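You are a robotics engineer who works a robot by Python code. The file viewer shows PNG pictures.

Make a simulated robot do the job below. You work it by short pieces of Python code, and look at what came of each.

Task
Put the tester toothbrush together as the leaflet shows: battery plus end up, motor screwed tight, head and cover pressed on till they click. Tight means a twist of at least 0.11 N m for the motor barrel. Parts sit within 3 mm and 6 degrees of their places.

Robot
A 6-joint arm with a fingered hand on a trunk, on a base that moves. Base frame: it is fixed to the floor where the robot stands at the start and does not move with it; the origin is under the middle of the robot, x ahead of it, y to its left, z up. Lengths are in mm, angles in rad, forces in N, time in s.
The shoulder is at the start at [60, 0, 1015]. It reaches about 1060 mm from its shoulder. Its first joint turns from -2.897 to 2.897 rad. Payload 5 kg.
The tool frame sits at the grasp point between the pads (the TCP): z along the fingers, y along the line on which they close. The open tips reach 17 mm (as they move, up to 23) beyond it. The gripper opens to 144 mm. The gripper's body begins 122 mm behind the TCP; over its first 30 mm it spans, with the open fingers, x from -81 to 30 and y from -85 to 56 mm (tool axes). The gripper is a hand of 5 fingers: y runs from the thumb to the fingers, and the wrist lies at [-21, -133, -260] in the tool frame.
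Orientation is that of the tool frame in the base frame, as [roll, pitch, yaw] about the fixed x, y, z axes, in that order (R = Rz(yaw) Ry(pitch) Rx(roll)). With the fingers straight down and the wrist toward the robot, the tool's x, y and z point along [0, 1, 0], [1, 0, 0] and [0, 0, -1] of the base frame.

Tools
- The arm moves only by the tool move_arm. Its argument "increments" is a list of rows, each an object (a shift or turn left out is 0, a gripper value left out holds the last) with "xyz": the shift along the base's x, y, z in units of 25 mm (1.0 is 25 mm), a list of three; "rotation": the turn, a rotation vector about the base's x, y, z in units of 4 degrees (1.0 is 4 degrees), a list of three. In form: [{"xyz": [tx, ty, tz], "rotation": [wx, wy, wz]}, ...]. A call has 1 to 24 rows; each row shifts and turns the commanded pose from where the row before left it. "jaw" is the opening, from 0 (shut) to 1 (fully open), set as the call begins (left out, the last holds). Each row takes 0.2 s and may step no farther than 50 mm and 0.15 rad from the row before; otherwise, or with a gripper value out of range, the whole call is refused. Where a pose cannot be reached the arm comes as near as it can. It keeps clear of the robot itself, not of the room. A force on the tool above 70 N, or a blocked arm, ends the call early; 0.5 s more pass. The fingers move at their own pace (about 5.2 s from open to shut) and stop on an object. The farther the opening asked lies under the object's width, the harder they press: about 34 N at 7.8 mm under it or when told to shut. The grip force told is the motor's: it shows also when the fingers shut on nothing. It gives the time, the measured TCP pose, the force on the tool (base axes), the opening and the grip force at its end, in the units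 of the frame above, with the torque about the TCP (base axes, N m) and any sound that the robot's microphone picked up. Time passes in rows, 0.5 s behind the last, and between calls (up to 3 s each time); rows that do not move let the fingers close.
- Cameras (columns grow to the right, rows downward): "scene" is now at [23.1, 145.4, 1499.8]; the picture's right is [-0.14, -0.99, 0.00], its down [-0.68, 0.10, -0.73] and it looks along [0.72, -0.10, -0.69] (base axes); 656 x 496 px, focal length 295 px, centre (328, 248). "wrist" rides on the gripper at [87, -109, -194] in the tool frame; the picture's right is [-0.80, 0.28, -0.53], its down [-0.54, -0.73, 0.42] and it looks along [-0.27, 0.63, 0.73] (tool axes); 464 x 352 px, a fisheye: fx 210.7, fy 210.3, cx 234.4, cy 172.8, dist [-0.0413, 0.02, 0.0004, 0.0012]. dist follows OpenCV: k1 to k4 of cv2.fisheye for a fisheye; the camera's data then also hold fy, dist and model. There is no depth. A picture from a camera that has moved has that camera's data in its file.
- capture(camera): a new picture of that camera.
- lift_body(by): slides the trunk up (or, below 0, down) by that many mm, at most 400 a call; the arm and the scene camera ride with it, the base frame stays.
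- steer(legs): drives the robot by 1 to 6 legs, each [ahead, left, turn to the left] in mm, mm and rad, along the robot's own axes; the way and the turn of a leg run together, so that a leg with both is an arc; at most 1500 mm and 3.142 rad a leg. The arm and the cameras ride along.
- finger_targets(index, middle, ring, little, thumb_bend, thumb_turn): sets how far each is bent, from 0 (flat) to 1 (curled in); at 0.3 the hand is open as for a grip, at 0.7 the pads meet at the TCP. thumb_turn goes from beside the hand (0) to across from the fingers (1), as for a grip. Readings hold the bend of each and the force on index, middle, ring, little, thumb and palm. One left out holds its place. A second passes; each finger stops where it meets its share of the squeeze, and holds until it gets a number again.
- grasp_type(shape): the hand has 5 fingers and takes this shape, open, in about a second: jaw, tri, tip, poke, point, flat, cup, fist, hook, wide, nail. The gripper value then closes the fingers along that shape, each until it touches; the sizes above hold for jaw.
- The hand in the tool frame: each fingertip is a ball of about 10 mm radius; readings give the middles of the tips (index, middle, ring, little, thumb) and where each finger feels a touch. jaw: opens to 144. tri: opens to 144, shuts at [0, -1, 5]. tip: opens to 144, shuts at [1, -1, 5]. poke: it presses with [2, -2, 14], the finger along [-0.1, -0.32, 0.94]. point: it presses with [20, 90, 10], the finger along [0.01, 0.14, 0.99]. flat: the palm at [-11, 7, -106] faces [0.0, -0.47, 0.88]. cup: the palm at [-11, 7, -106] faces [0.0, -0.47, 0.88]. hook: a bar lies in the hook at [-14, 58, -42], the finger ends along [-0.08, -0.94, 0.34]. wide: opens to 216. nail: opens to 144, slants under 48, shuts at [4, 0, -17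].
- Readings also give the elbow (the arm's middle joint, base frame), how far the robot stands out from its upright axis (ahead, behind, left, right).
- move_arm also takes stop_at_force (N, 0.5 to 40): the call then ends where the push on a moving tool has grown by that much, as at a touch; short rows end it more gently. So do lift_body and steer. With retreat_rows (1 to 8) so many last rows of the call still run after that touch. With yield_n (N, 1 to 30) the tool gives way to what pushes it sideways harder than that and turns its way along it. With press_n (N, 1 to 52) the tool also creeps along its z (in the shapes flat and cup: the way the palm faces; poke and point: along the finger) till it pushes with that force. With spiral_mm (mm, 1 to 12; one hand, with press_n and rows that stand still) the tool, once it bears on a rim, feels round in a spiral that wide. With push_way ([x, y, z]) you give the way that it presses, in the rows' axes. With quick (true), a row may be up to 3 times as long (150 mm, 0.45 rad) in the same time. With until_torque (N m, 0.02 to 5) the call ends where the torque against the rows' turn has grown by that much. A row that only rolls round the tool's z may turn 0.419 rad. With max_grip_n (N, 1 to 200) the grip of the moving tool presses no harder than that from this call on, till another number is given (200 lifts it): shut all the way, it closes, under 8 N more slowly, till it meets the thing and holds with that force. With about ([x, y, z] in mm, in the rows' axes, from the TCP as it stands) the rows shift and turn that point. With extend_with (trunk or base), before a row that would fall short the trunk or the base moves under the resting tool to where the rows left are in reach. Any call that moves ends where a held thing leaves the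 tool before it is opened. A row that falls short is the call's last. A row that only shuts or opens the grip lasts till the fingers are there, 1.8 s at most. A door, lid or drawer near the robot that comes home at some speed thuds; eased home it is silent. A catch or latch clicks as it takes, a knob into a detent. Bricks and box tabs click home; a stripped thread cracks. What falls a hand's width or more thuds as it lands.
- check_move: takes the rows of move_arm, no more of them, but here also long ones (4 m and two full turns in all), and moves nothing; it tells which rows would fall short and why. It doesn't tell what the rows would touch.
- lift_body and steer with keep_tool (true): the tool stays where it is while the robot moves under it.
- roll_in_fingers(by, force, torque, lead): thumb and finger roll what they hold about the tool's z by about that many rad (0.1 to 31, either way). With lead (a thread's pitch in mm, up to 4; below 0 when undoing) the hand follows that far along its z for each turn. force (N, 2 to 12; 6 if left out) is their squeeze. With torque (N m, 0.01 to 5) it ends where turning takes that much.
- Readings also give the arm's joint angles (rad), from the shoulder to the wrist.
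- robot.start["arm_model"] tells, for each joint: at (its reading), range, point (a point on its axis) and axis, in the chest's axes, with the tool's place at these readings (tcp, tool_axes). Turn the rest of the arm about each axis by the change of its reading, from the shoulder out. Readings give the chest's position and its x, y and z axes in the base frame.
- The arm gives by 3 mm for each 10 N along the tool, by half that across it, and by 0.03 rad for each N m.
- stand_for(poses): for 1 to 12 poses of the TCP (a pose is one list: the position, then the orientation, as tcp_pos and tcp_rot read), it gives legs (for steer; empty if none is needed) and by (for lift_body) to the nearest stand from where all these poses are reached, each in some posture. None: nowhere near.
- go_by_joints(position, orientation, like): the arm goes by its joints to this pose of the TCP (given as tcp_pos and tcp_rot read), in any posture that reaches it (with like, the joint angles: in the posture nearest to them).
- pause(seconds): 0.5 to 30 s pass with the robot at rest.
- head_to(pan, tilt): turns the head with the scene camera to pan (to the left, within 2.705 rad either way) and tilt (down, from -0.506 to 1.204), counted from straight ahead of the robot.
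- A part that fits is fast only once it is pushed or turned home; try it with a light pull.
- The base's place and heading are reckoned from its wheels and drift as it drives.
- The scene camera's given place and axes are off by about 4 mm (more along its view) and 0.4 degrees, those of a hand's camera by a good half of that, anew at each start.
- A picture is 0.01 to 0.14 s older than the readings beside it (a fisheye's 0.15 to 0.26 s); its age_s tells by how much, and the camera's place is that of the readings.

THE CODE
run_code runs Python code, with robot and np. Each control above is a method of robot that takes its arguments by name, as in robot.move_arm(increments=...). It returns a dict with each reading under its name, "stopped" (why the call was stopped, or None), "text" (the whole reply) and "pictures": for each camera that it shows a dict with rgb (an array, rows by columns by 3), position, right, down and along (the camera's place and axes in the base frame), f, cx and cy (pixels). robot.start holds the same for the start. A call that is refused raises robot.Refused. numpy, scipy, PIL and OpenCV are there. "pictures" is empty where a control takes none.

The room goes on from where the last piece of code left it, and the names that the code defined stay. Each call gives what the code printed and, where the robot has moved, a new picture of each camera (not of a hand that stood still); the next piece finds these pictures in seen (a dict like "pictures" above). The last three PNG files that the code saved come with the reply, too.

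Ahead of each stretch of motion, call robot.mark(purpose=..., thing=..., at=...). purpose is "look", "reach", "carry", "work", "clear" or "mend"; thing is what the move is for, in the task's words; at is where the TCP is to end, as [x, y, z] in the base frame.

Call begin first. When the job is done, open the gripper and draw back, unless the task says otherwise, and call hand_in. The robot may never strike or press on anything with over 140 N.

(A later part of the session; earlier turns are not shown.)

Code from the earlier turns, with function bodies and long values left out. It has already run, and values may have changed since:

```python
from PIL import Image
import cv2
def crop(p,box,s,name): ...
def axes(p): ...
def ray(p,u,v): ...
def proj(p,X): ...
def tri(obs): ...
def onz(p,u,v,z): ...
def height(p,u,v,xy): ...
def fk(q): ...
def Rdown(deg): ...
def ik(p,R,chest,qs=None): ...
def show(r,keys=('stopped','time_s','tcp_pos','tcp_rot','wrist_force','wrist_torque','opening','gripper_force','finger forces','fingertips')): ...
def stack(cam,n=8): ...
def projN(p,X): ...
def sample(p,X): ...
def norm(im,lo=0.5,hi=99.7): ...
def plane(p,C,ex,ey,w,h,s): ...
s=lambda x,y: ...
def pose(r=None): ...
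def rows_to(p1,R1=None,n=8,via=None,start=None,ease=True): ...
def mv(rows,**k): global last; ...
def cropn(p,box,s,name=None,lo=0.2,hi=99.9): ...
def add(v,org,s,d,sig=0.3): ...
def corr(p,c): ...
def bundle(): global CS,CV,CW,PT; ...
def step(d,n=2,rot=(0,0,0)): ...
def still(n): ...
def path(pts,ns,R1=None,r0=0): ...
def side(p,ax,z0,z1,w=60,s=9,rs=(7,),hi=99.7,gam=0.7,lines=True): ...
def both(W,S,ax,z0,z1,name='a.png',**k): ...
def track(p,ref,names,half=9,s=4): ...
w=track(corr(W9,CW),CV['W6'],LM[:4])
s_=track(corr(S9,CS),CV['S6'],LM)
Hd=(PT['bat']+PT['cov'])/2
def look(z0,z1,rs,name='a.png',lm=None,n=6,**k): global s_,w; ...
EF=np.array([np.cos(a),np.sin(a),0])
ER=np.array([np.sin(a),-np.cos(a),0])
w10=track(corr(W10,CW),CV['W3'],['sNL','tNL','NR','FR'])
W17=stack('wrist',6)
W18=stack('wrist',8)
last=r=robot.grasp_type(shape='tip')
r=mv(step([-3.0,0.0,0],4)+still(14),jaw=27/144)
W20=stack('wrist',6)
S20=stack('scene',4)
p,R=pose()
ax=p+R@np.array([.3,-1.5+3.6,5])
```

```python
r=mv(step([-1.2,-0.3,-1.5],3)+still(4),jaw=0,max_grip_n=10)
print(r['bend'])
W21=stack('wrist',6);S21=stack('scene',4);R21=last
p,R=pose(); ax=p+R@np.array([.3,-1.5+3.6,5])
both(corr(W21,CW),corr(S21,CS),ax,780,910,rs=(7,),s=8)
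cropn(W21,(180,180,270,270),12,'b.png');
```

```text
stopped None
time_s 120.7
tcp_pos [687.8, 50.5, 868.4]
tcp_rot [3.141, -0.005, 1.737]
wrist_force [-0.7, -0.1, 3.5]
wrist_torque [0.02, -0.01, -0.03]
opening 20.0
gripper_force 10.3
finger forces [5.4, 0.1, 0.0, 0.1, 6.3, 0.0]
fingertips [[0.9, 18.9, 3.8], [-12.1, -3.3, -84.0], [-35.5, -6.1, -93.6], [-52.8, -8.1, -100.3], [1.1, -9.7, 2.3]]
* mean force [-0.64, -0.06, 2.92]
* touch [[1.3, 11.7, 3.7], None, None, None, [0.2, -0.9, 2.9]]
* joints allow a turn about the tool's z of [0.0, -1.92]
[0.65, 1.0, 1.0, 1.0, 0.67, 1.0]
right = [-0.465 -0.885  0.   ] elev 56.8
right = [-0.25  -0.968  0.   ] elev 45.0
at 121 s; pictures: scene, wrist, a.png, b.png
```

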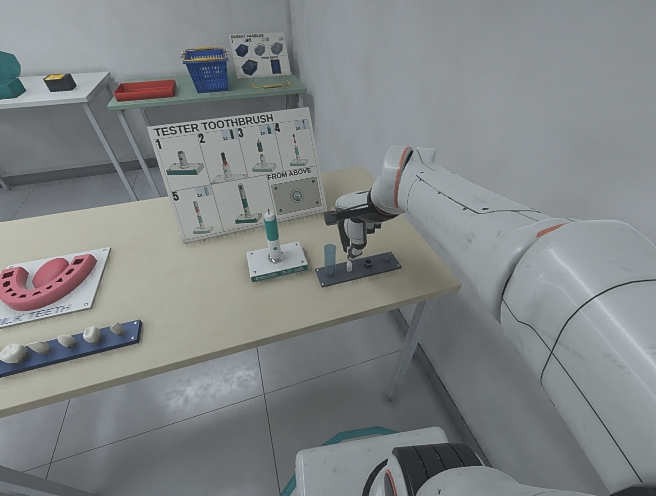

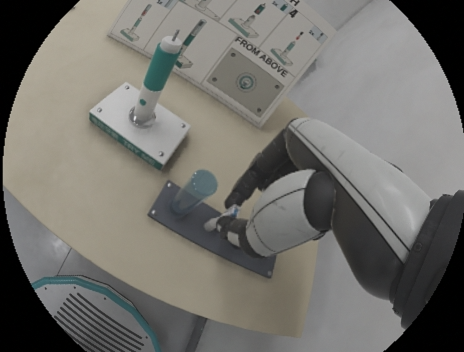

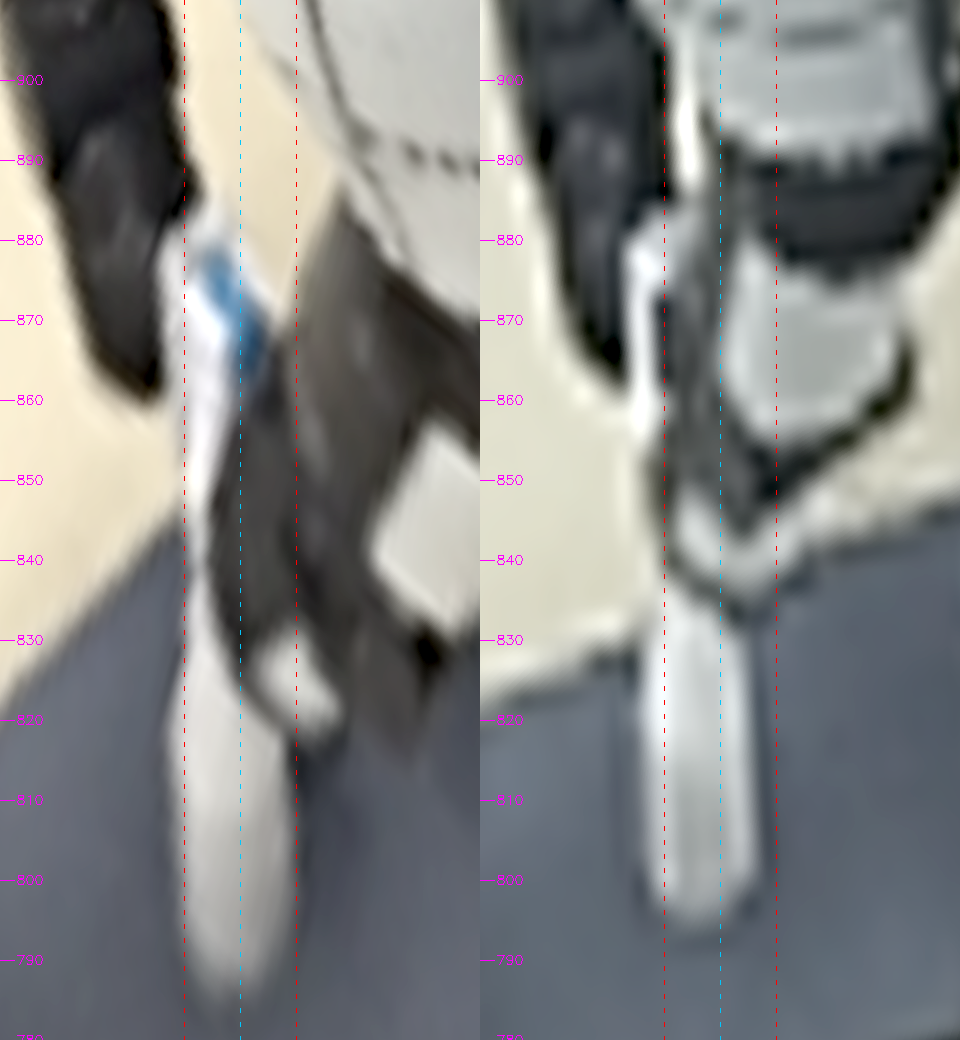

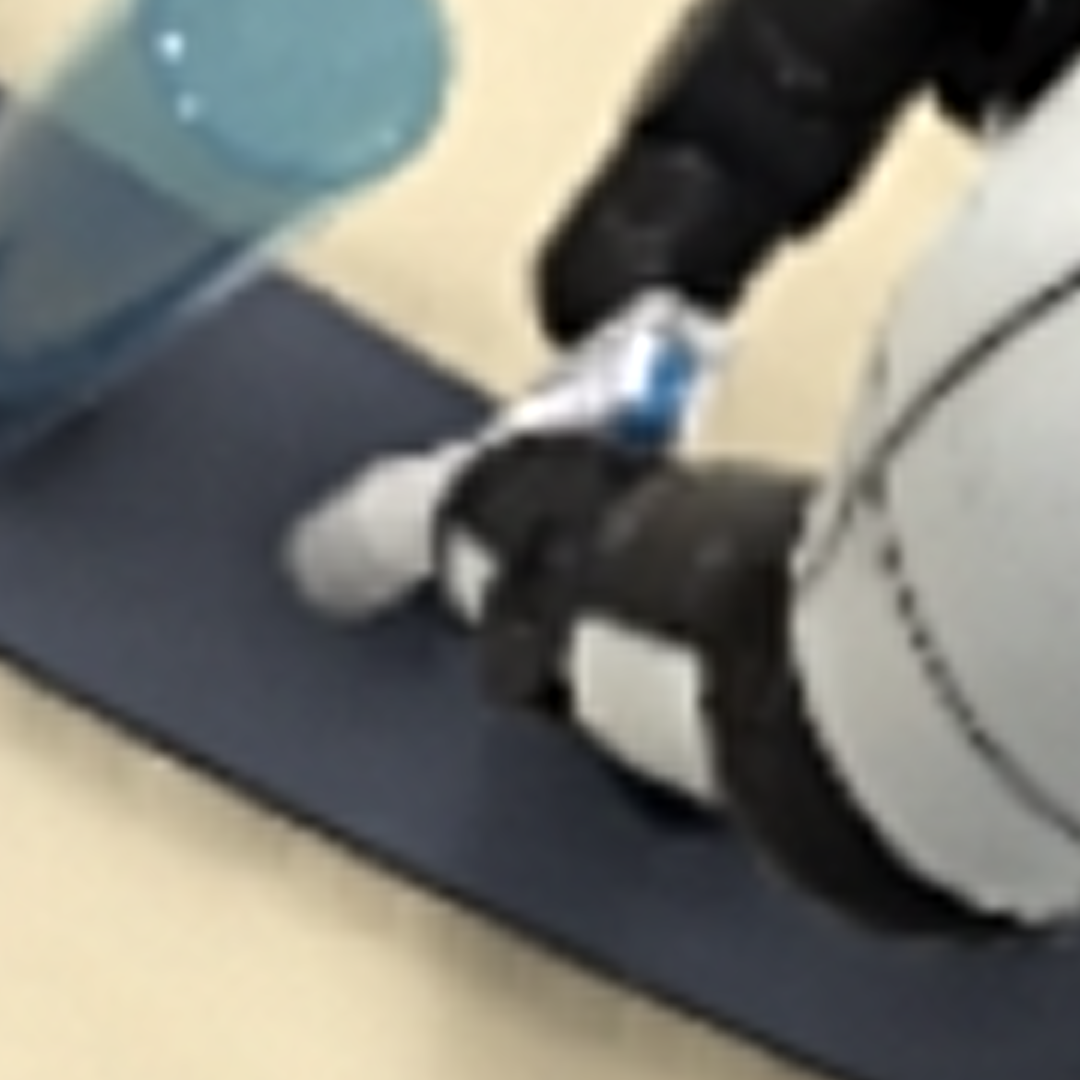

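```python
last=r=robot.pause(seconds=1.0); show(r)
W21=stack('wrist',8);R21=last
def top(c,C,s=12,w=36):
    im=norm(plane(c,C,ER,EF,w,w,s)).copy()
    for x in range(0,w*s,6*s):
        for y in range(0,w*s,10): cv2.line(im,(x,y),(x,y+2),(255,0,0),1); cv2.line(im,(y,x),(y+2,x),(255,0,0),1)
    return im
Image.fromarray(np.hstack([top(corr(W,CW),[690,51,875]) for W in (W18,W20,W21)])).save('a.png')
```

```text
stopped None
time_s 121.7
tcp_pos [687.8, 50.5, 868.5]
tcp_rot [3.141, -0.005, 1.737]
wrist_force [0.1, 0.6, 3.3]
wrist_torque [-0.02, -0.04, 0.01]
opening 19.8
gripper_force 9.4
finger forces [5.5, 0.0, 0.0, 0.0, 6.3, 0.0]
fingertips [[0.9, 18.9, 3.8], [-12.1, -3.3, -84.0], [-35.5, -6.1, -93.6], [-52.8, -8.1, -100.3], [1.1, -9.7, 2.3]]
* mean force [-0.32, 0.18, 3.15]
* touch [[1.6, 11.9, 3.6], None, None, None, [0.2, -0.2, 3.8]]
at 122 s; pictures: scene, wrist, a.png
```

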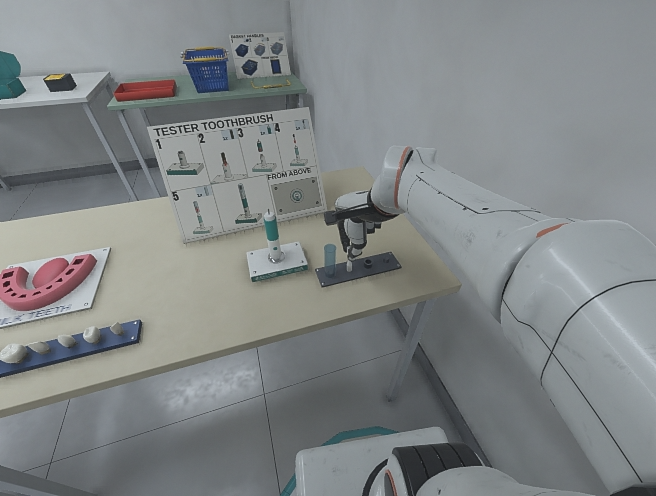

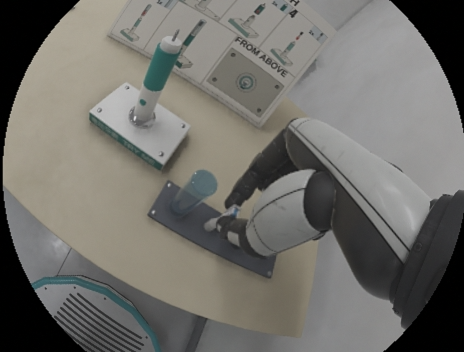

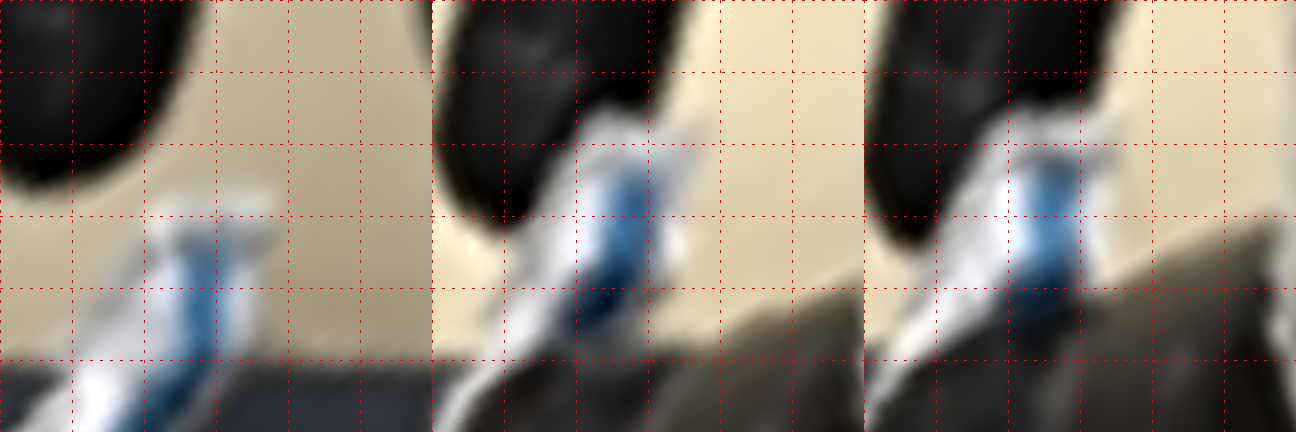

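```python
robot.mark(purpose='mend',thing='head',at=[687.5,50.5,868.5])
r=mv(still(2),jaw=24/144)
print(r['bend'])
W22=stack('wrist',6);S22=stack('scene',4);R22=last
p,R=pose(); ax=p+R@np.array([.3,-1.5+3.6,5])
both(corr(W22,CW),corr(S22,CS),ax,780,910,rs=(7,),s=8)
Image.fromarray(np.hstack([top(corr(W,CW),[690,51,875]) for W in (W18,W22)])).save('b.png')
```

```text
stopped None
time_s 123.0
tcp_pos [686.7, 49.9, 868.2]
tcp_rot [-3.14, -0.005, 1.737]
wrist_force [0.1, 0.5, -1.0]
wrist_torque [0.02, 0.03, -0.01]
opening 24.5
gripper_force 0.0
finger forces [0.0, 0.1, 0.0, 0.0, 0.0, 0.0]
fingertips [[0.1, 22.6, 6.2], [-12.0, -6.4, -73.9], [-34.8, -8.9, -84.8], [-52.2, -10.8, -91.8], [-0.6, -22.4, 3.9]]
* mean force [-0.31, 0.09, 0.99]
* joints allow a turn about the tool's z of [0.0, -1.92]
[0.62, 0.96, 0.98, 0.99, 0.64, 1.0]
right = [-0.472 -0.882  0.   ] elev 56.6
right = [-0.251 -0.968  0.   ] elev 45.0
at 123 s; pictures: scene, wrist, a.png, b.png
```

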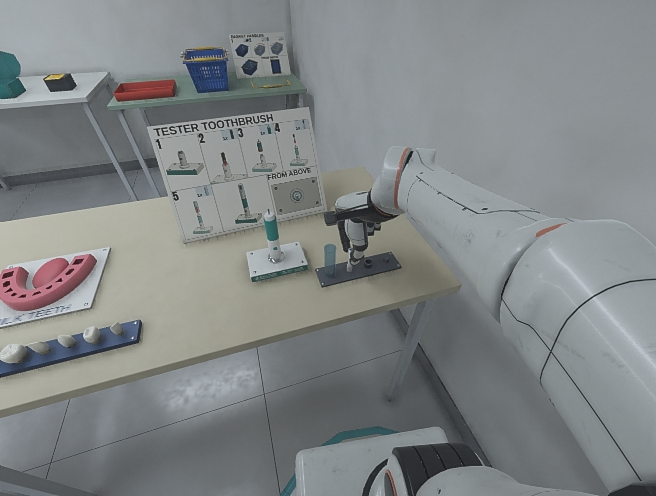

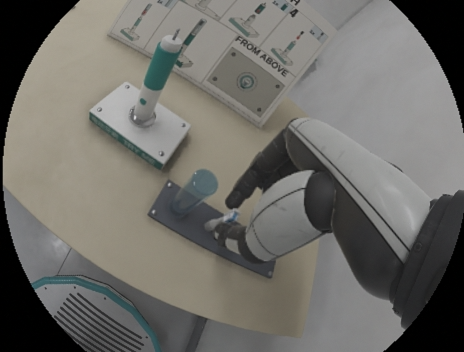

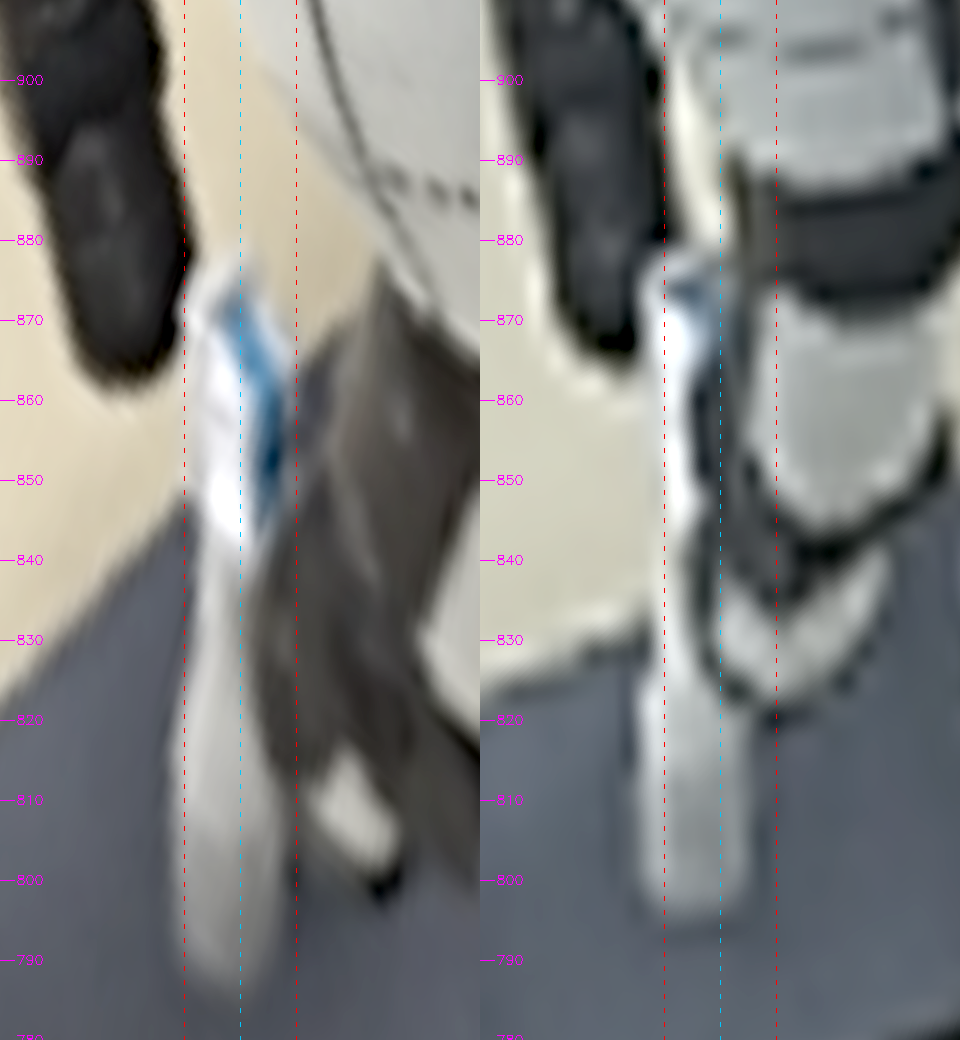

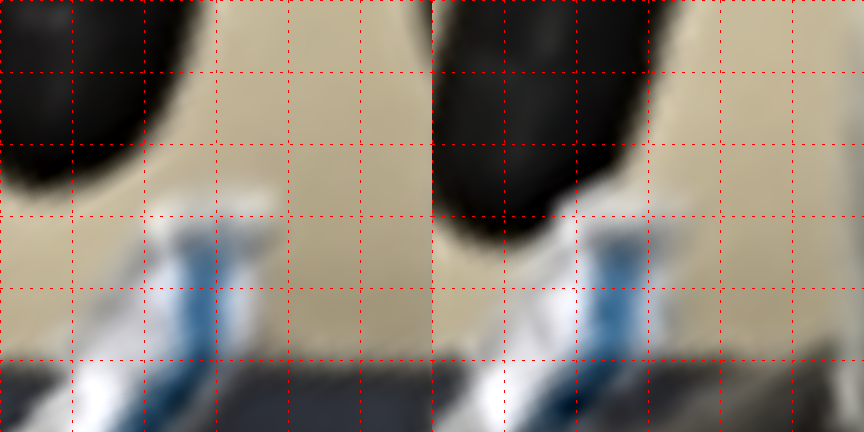

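```python
robot.mark(purpose='reach',thing='head',at=[686.8,51.2,868.2])
r=mv(step([0.2,1.3,0],1)+still(4),jaw=0,max_grip_n=18)
W23=stack('wrist',8);S23=stack('scene',4);R23=last
both(corr(W23,CW),corr(S23,CS),ax,780,910,rs=(7,),s=8)
Image.fromarray(np.hstack([top(corr(W,CW),[690,51,875]) for W in (W18,W23)])).save('b.png')
cropn(W23,(180,180,270,270),12,'c.png');
```

```text
stopped None
time_s 124.5
tcp_pos [686.9, 51.2, 867.5]
tcp_rot [3.141, -0.005, 1.737]
wrist_force [0.0, 0.3, 1.1]
wrist_torque [0.0, -0.06, -0.02]
opening 9.8
gripper_force 18.0
finger forces [16.1, 0.0, 0.1, 0.1, 15.3, 0.0]
fingertips [[0.8, 13.1, 4.8], [-12.1, -5.0, -74.7], [-34.6, -10.2, -86.9], [-51.5, -10.5, -93.1], [-1.5, -14.4, 2.7]]
* mean force [0.4, 0.0, 0.32]
* touch [[0.6, 5.3, 5.6], None, None, None, [0.2, -6.5, 3.3]]
* joints allow a turn about the tool's z of [0.0, -1.92]
right = [-0.473 -0.881  0.   ] elev 56.9
right = [-0.252 -0.968  0.   ] elev 45.0
at 125 s; pictures: scene, wrist, a.png, b.png, c.png
```

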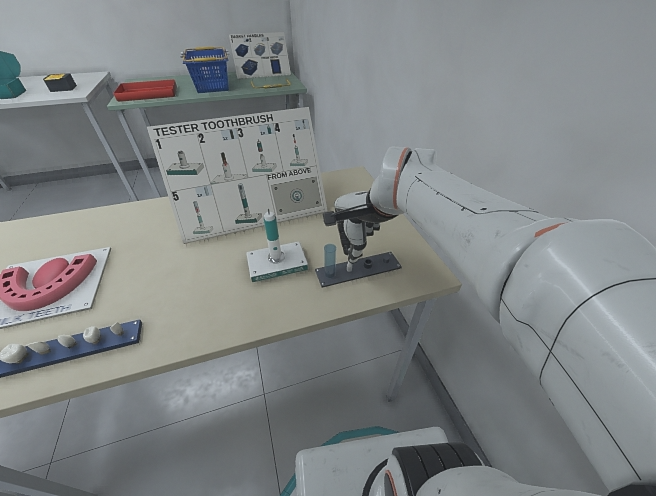

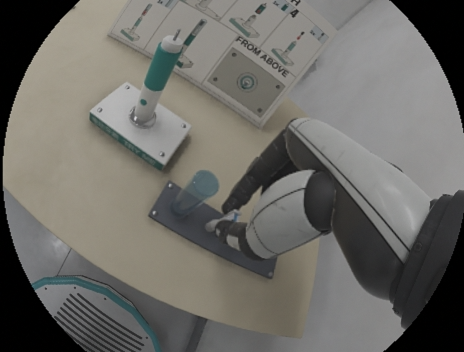

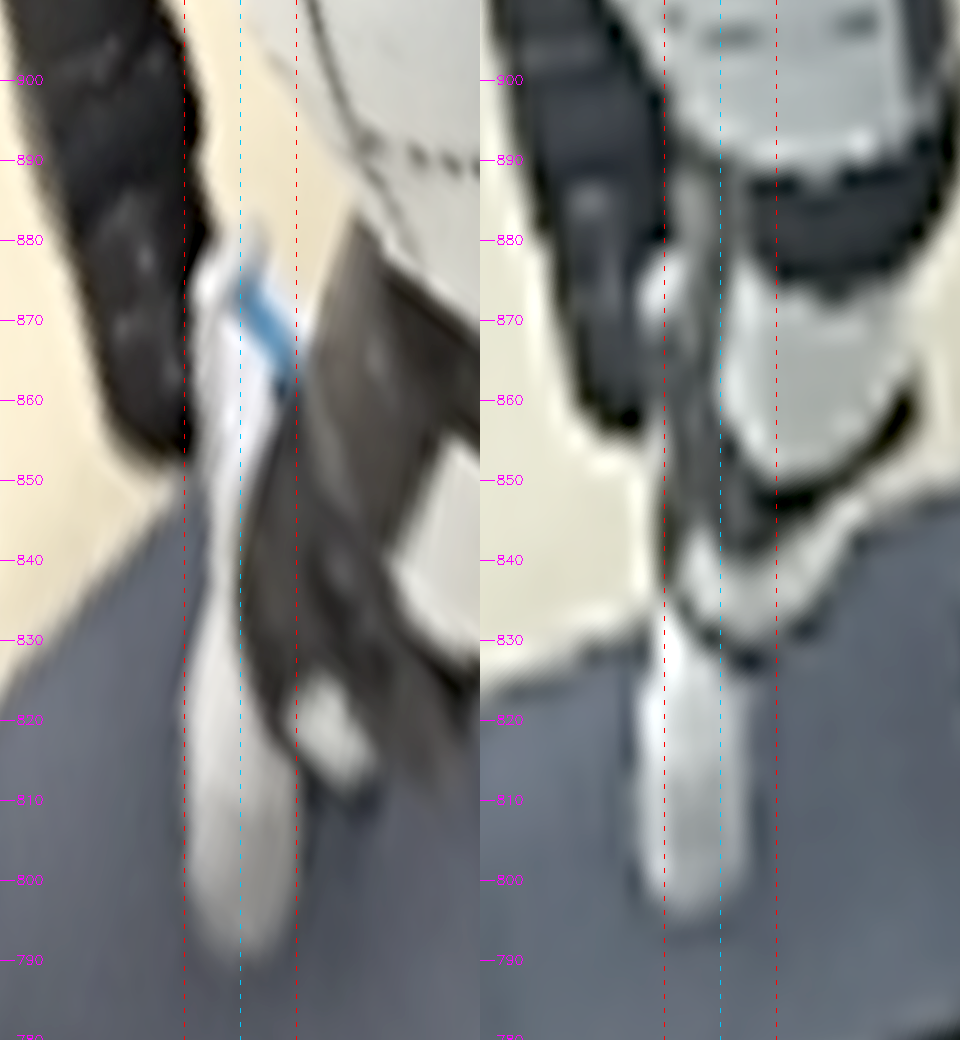

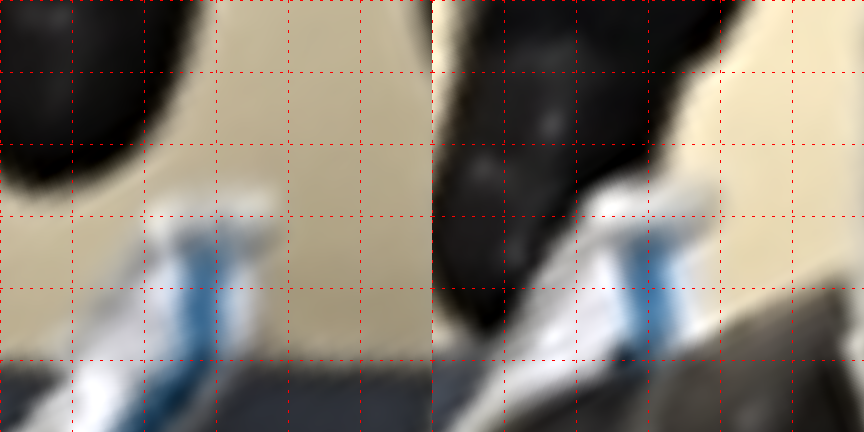

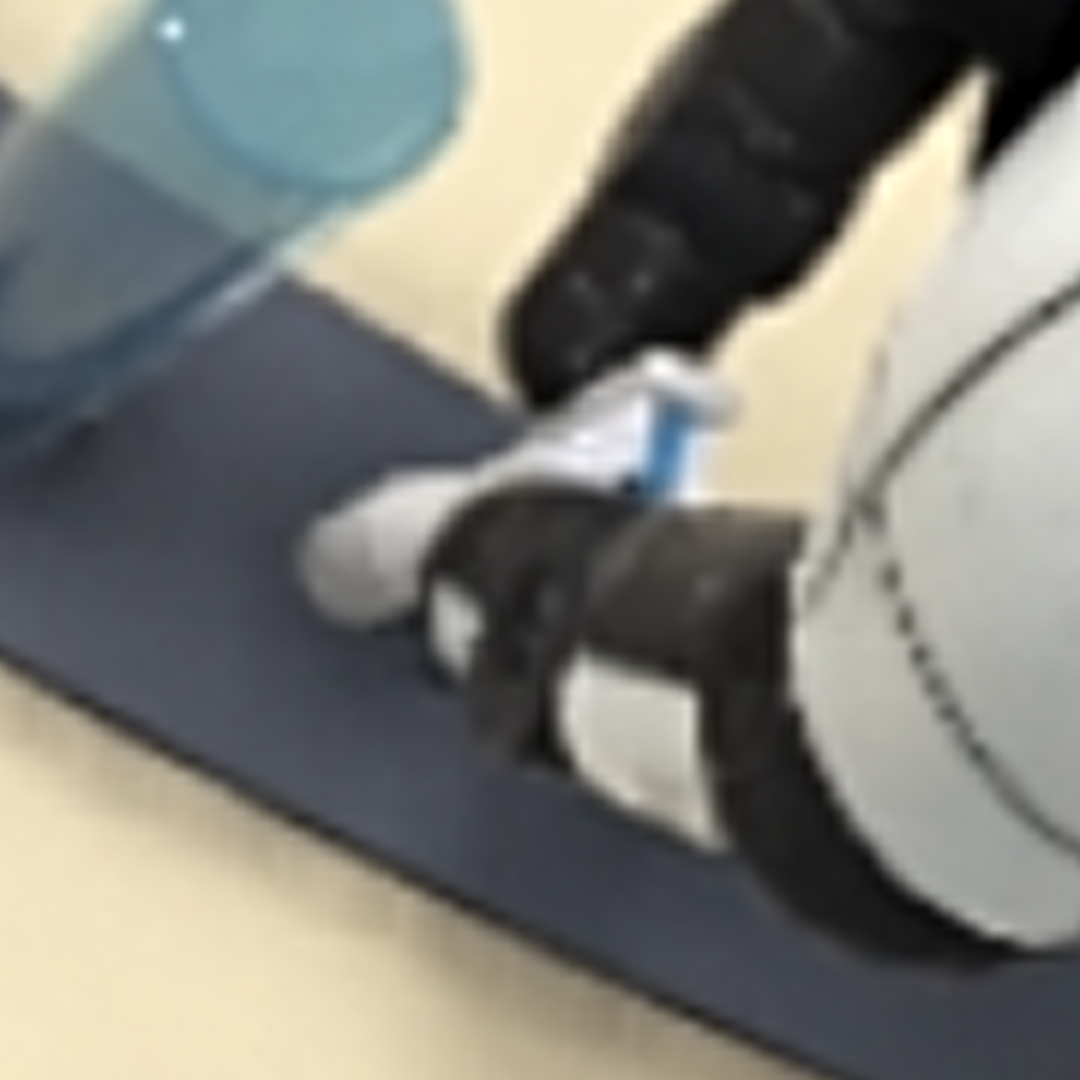

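```python
RH2=Rdown(0.0)
tgt=np.array([744.6,226.3,1043])-RH2@np.array([.3,3.2,0])
robot.mark(purpose='carry',thing='head',at=[float(tgt[0]),float(tgt[1]),1021])
rows=path([[686.9,51.2,897],[691,68,975],[715,140,1048],tgt],[6,5,5,6],RH2,r0=6)
print(robot.check_move(increments=rows)['text'])
r=mv(rows+still(2))
L24=look(930,1070,(7,),s=8,n=8)
cropn(w,(170,180,270,280),11,'b.png');
```

```text
every row is in reach
fingertips at the last pose, as now bent (base frame): [[755.0, 228.0, 1038.0], [737.0, 215.0, 1118.0], [732.0, 192.0, 1129.0], [731.0, 176.0, 1137.0], [727.0, 226.0, 1040.0]]
stopped None
time_s 130.1
tcp_pos [742.7, 226.7, 1043.1]
tcp_rot [3.138, -0.001, 1.576]
wrist_force [-0.2, -0.1, -0.1]
wrist_torque [-0.02, 0.02, 0.0]
opening 9.0
gripper_force 18.0
finger forces [15.5, 0.0, 0.1, 0.1, 15.4, 0.0]
fingertips [[0.9, 13.5, 6.7], [-11.7, -2.8, -84.0], [-35.6, -5.6, -92.1], [-53.0, -7.0, -99.8], [0.8, -15.4, 4.4]]
* mean force [-0.01, -0.09, -0.05]
* touch [[1.3, 5.9, 4.6], None, None, None, [0.3, -6.9, 3.7]]
* joints allow a turn about the tool's z of [1.396, -2.094]
  FL 0.97 [-0.25 -2.5 ];  NL 0.98 [ 0.   -2.25];  cNL 0.96 [ 0.25 -3.  ];  cFL 0.98 [ 0.  -2.5];
  FL 0.99 [-0.25  0.25];  NL 0.99 [0.   0.25];  cNL 1.0 [-0.25  0.25];  cFL 0.99 [-0.25  0.25];  FR 0.98 [-0.25  0.25];  NR 0.99 [0.   0.25];
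right = [-0.607 -0.794  0.   ] elev 59.6
right = [ 0.1   -0.995  0.   ] elev 32.7
at 130 s; pictures: scene, wrist, a.png, b.png
```

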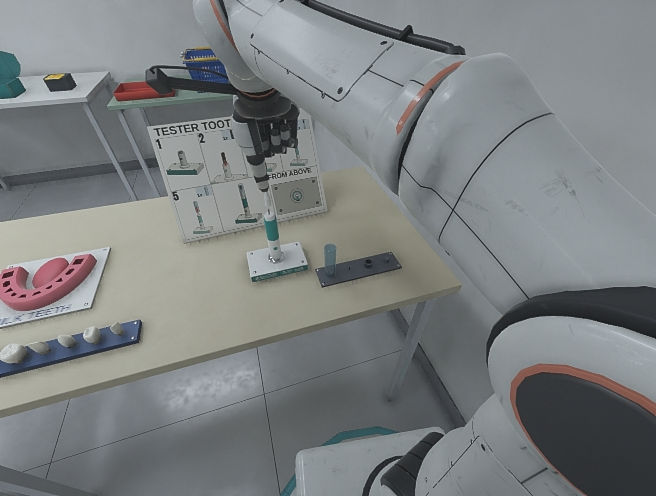

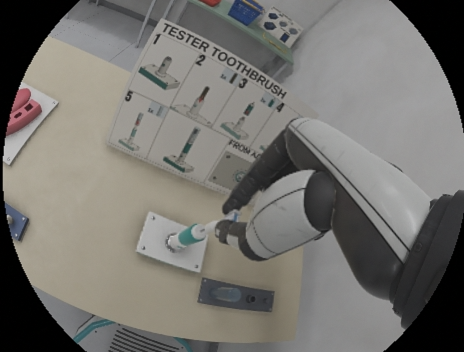

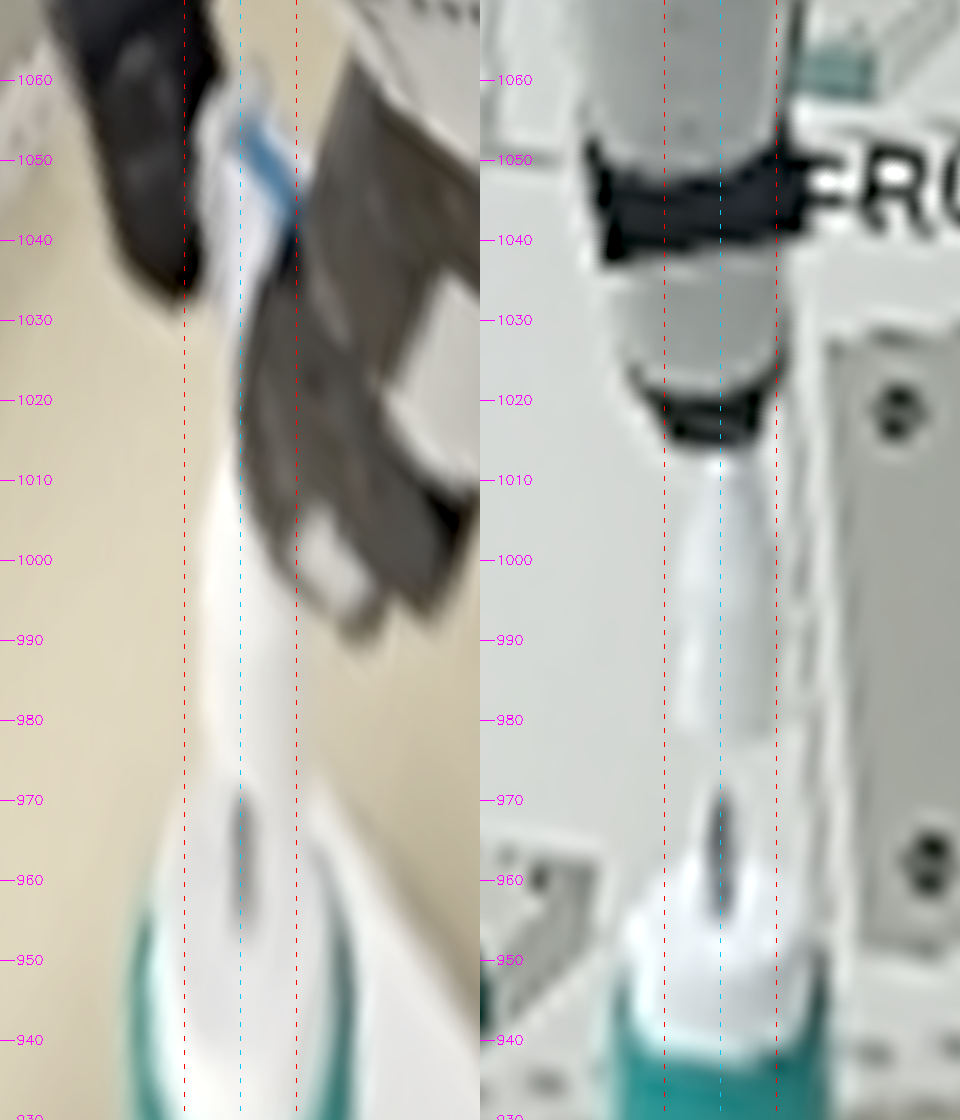

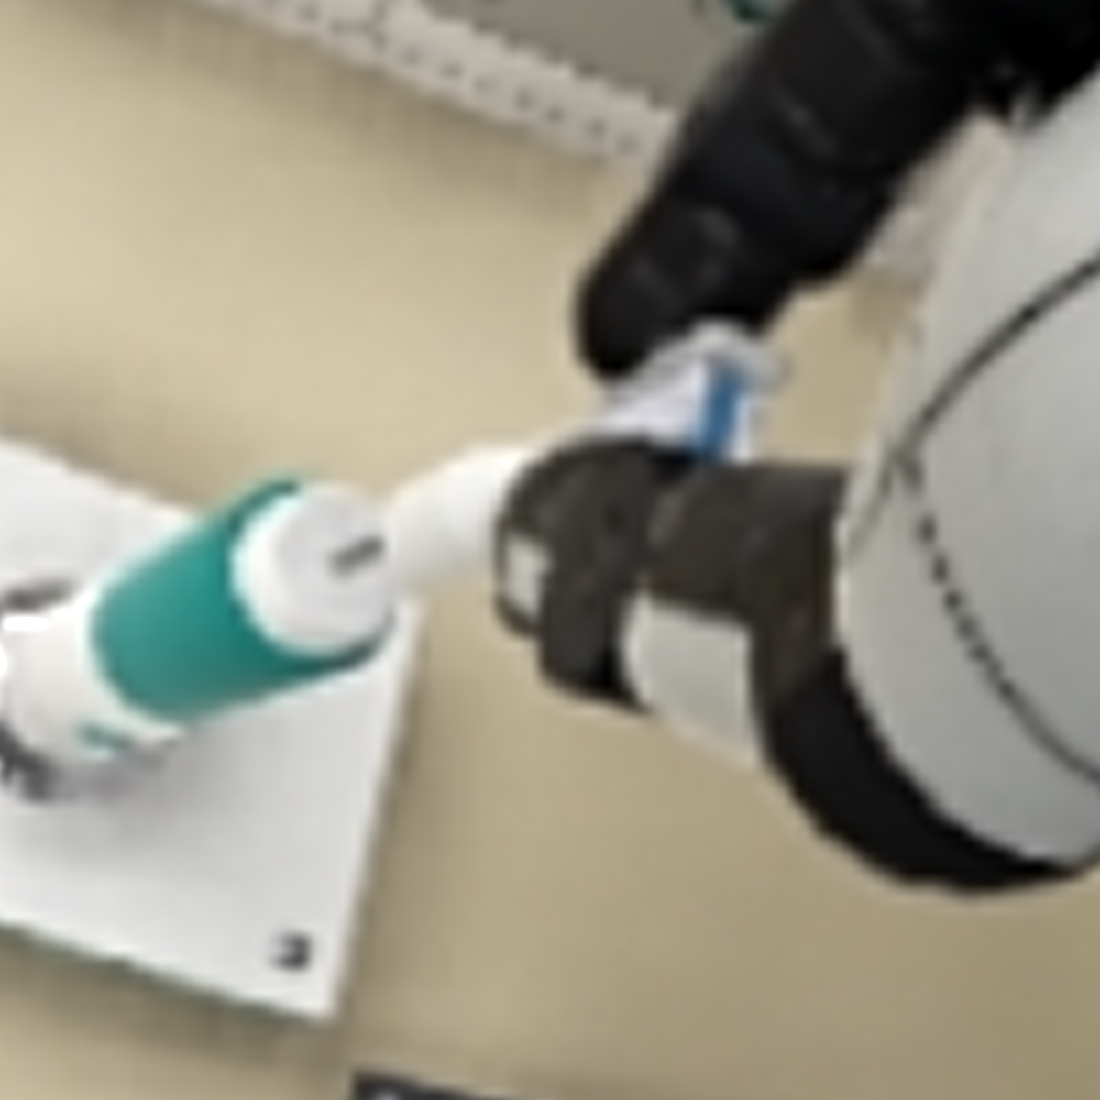

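```python
def sideraw(p,ax,z0,z1,w=32,s=12):
    d=np.array(ax[:2])-p['position'][:2]; d/=np.linalg.norm(d); e=np.array([d[1],-d[0],0])
    return plane(p,[ax[0],ax[1],(z0+z1)/2],e,[0,0,1],w,z1-z0,s)
def hc(w,s_,z0,z1,name='a.png',W=32,s=12,r=7):
    out=[]
    for p,ch,lo in ((w,2,25),(w,1,35),(s_,1,30)):
        a=sideraw(p,PT['H'],z0,z1,W,s)[...,ch]; im=np.dstack([norm(a,lo,99.5)]*3).copy()
        for q in (-r,0,r):
            x=int((W/2+q)*s)
            for y in range(0,im.shape[0],16): cv2.line(im,(x,y),(x,y+3),(255,0,0),1)
        for z in range(int(np.ceil(z0/10))*10,int(z1),10): cv2.putText(im,'-%d'%z,(0,int((z1-z)*s)+4),0,.45,(255,0,255),1)
        out.append(im)
    Image.fromarray(np.hstack(out)).save(name)
hc(w,s_,945,1025)
def stripe(c,C,dbg=False):
    s=12;W=30; a=plane(c,C,ER,EF,W,W,s); b=a[...,2]-a[...,0]; g=-a[...,0]
    ys=np.where(b.max(1)>0.75*b.max())[0]; y0=ys.min(); ys=np.arange(y0+6,y0+6+60)
    xs=[];xg=[]
    for y in ys:
        v=np.clip(b[y]-0.4*b[y].max(),0,None); x=(v*np.arange(W*s)).sum()/v.sum(); xs.append(x)
        i=np.arange(int(x)-34,int(x)+35); v=g[y,i]; v=np.clip(v-(v.max()+max(v[:20].min(),v[-20:].min()))/2,0,None); xg.append((v*i).sum()/v.sum())
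    return [round(float(np.degrees(np.arctan(np.polyfit(ys,x,1)[0]))),1) for x in (xs,xg)]
print([stripe(corr(W,CW),[690,51,875]) for W in (W17,W18,W22,W23)], stripe(w10,[Hd[0],Hd[1],878]), stripe(w,[PT['H'][0],PT['H'][1],1055]))
Image.fromarray(np.hstack([top(corr(W18,CW),[690,51,875]),top(w,[PT['H'][0],PT['H'][1],1055])])).save('b.png')
Image.fromarray(np.hstack([cropn(W,(198,200,248,240),14) for W in (W23,w)])).save('c.png')
```

```text
[[-3.1, 6.8], [-4.1, -4.7], [-5.6, -6.9], [0.2, 7.6]] [-0.7, -3.4] [-9.1, -2.2]
at 130 s; pictures: a.png, b.png, c.png
```

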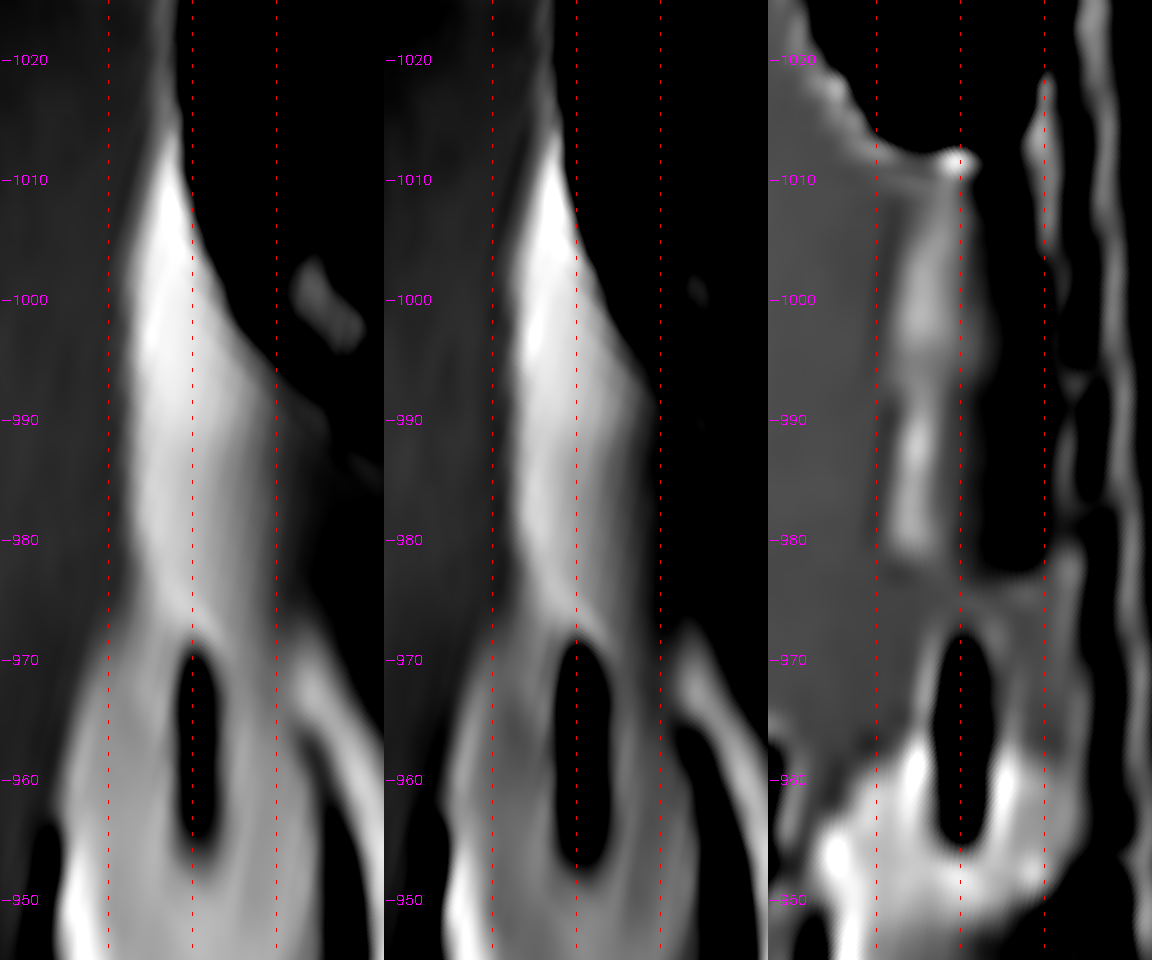

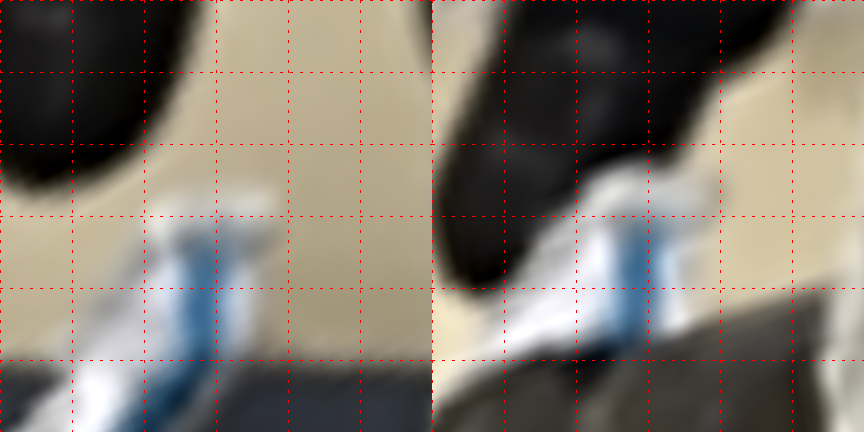

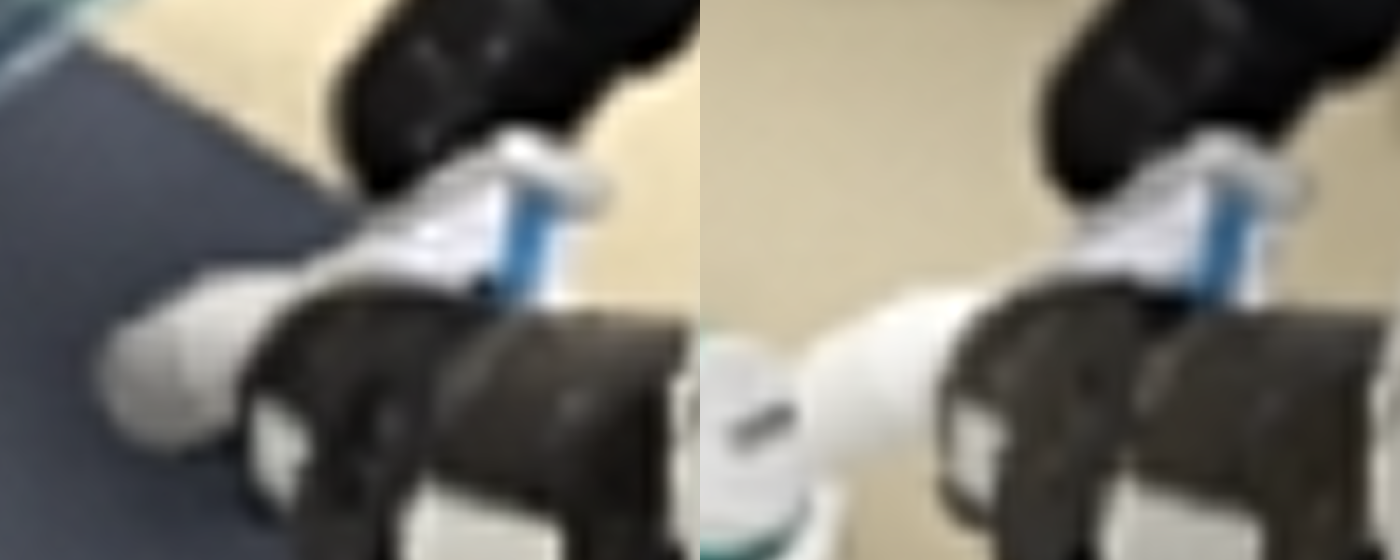

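```python
r=mv(step([0.0,-0.5,-9],4,rot=(0.85,-1.05,0))+still(2))
L25=look(930,1070,(7,),s=8,n=8,name='b.png')
hc(w,s_,940,1020)
```

```text
stopped None
time_s 131.6
tcp_pos [741.8, 227.7, 1033.8]
tcp_rot [3.124, -0.015, 1.576]
wrist_force [0.3, 0.6, 0.0]
wrist_torque [-0.01, 0.01, -0.01]
opening 8.9
gripper_force 18.3
finger forces [15.8, 0.0, 0.0, 0.0, 15.8, 0.0]
fingertips [[0.9, 13.5, 6.7], [-11.7, -2.8, -84.0], [-35.6, -5.6, -92.1], [-53.0, -7.0, -99.8], [1.1, -15.0, 4.3]]
* mean force [-0.03, 0.01, -0.11]
* touch [[1.4, 5.0, 5.4], None, None, None, [0.7, -7.2, 4.5]]
* joints allow a turn about the tool's z of [1.396, -2.094]
  FL 0.97 [-2.   -1.75];  NL 0.98 [-1.75 -2.  ];  cNL 0.95 [-1.  -2.5];  cFL 0.98 [-1.25 -2.  ];
  FL 0.99 [-0.25  0.25];  NL 1.0 [-0.25  0.  ];  cNL 1.0 [-0.25  0.  ];  cFL 1.0 [-0.25  0.  ];  FR 0.98 [-0.25  0.  ];  NR 0.99 [0.   0.25];
right = [-0.577 -0.817  0.   ] elev 58.2
right = [ 0.1   -0.995  0.   ] elev 32.7
at 132 s; pictures: scene, wrist, b.png, a.png
```

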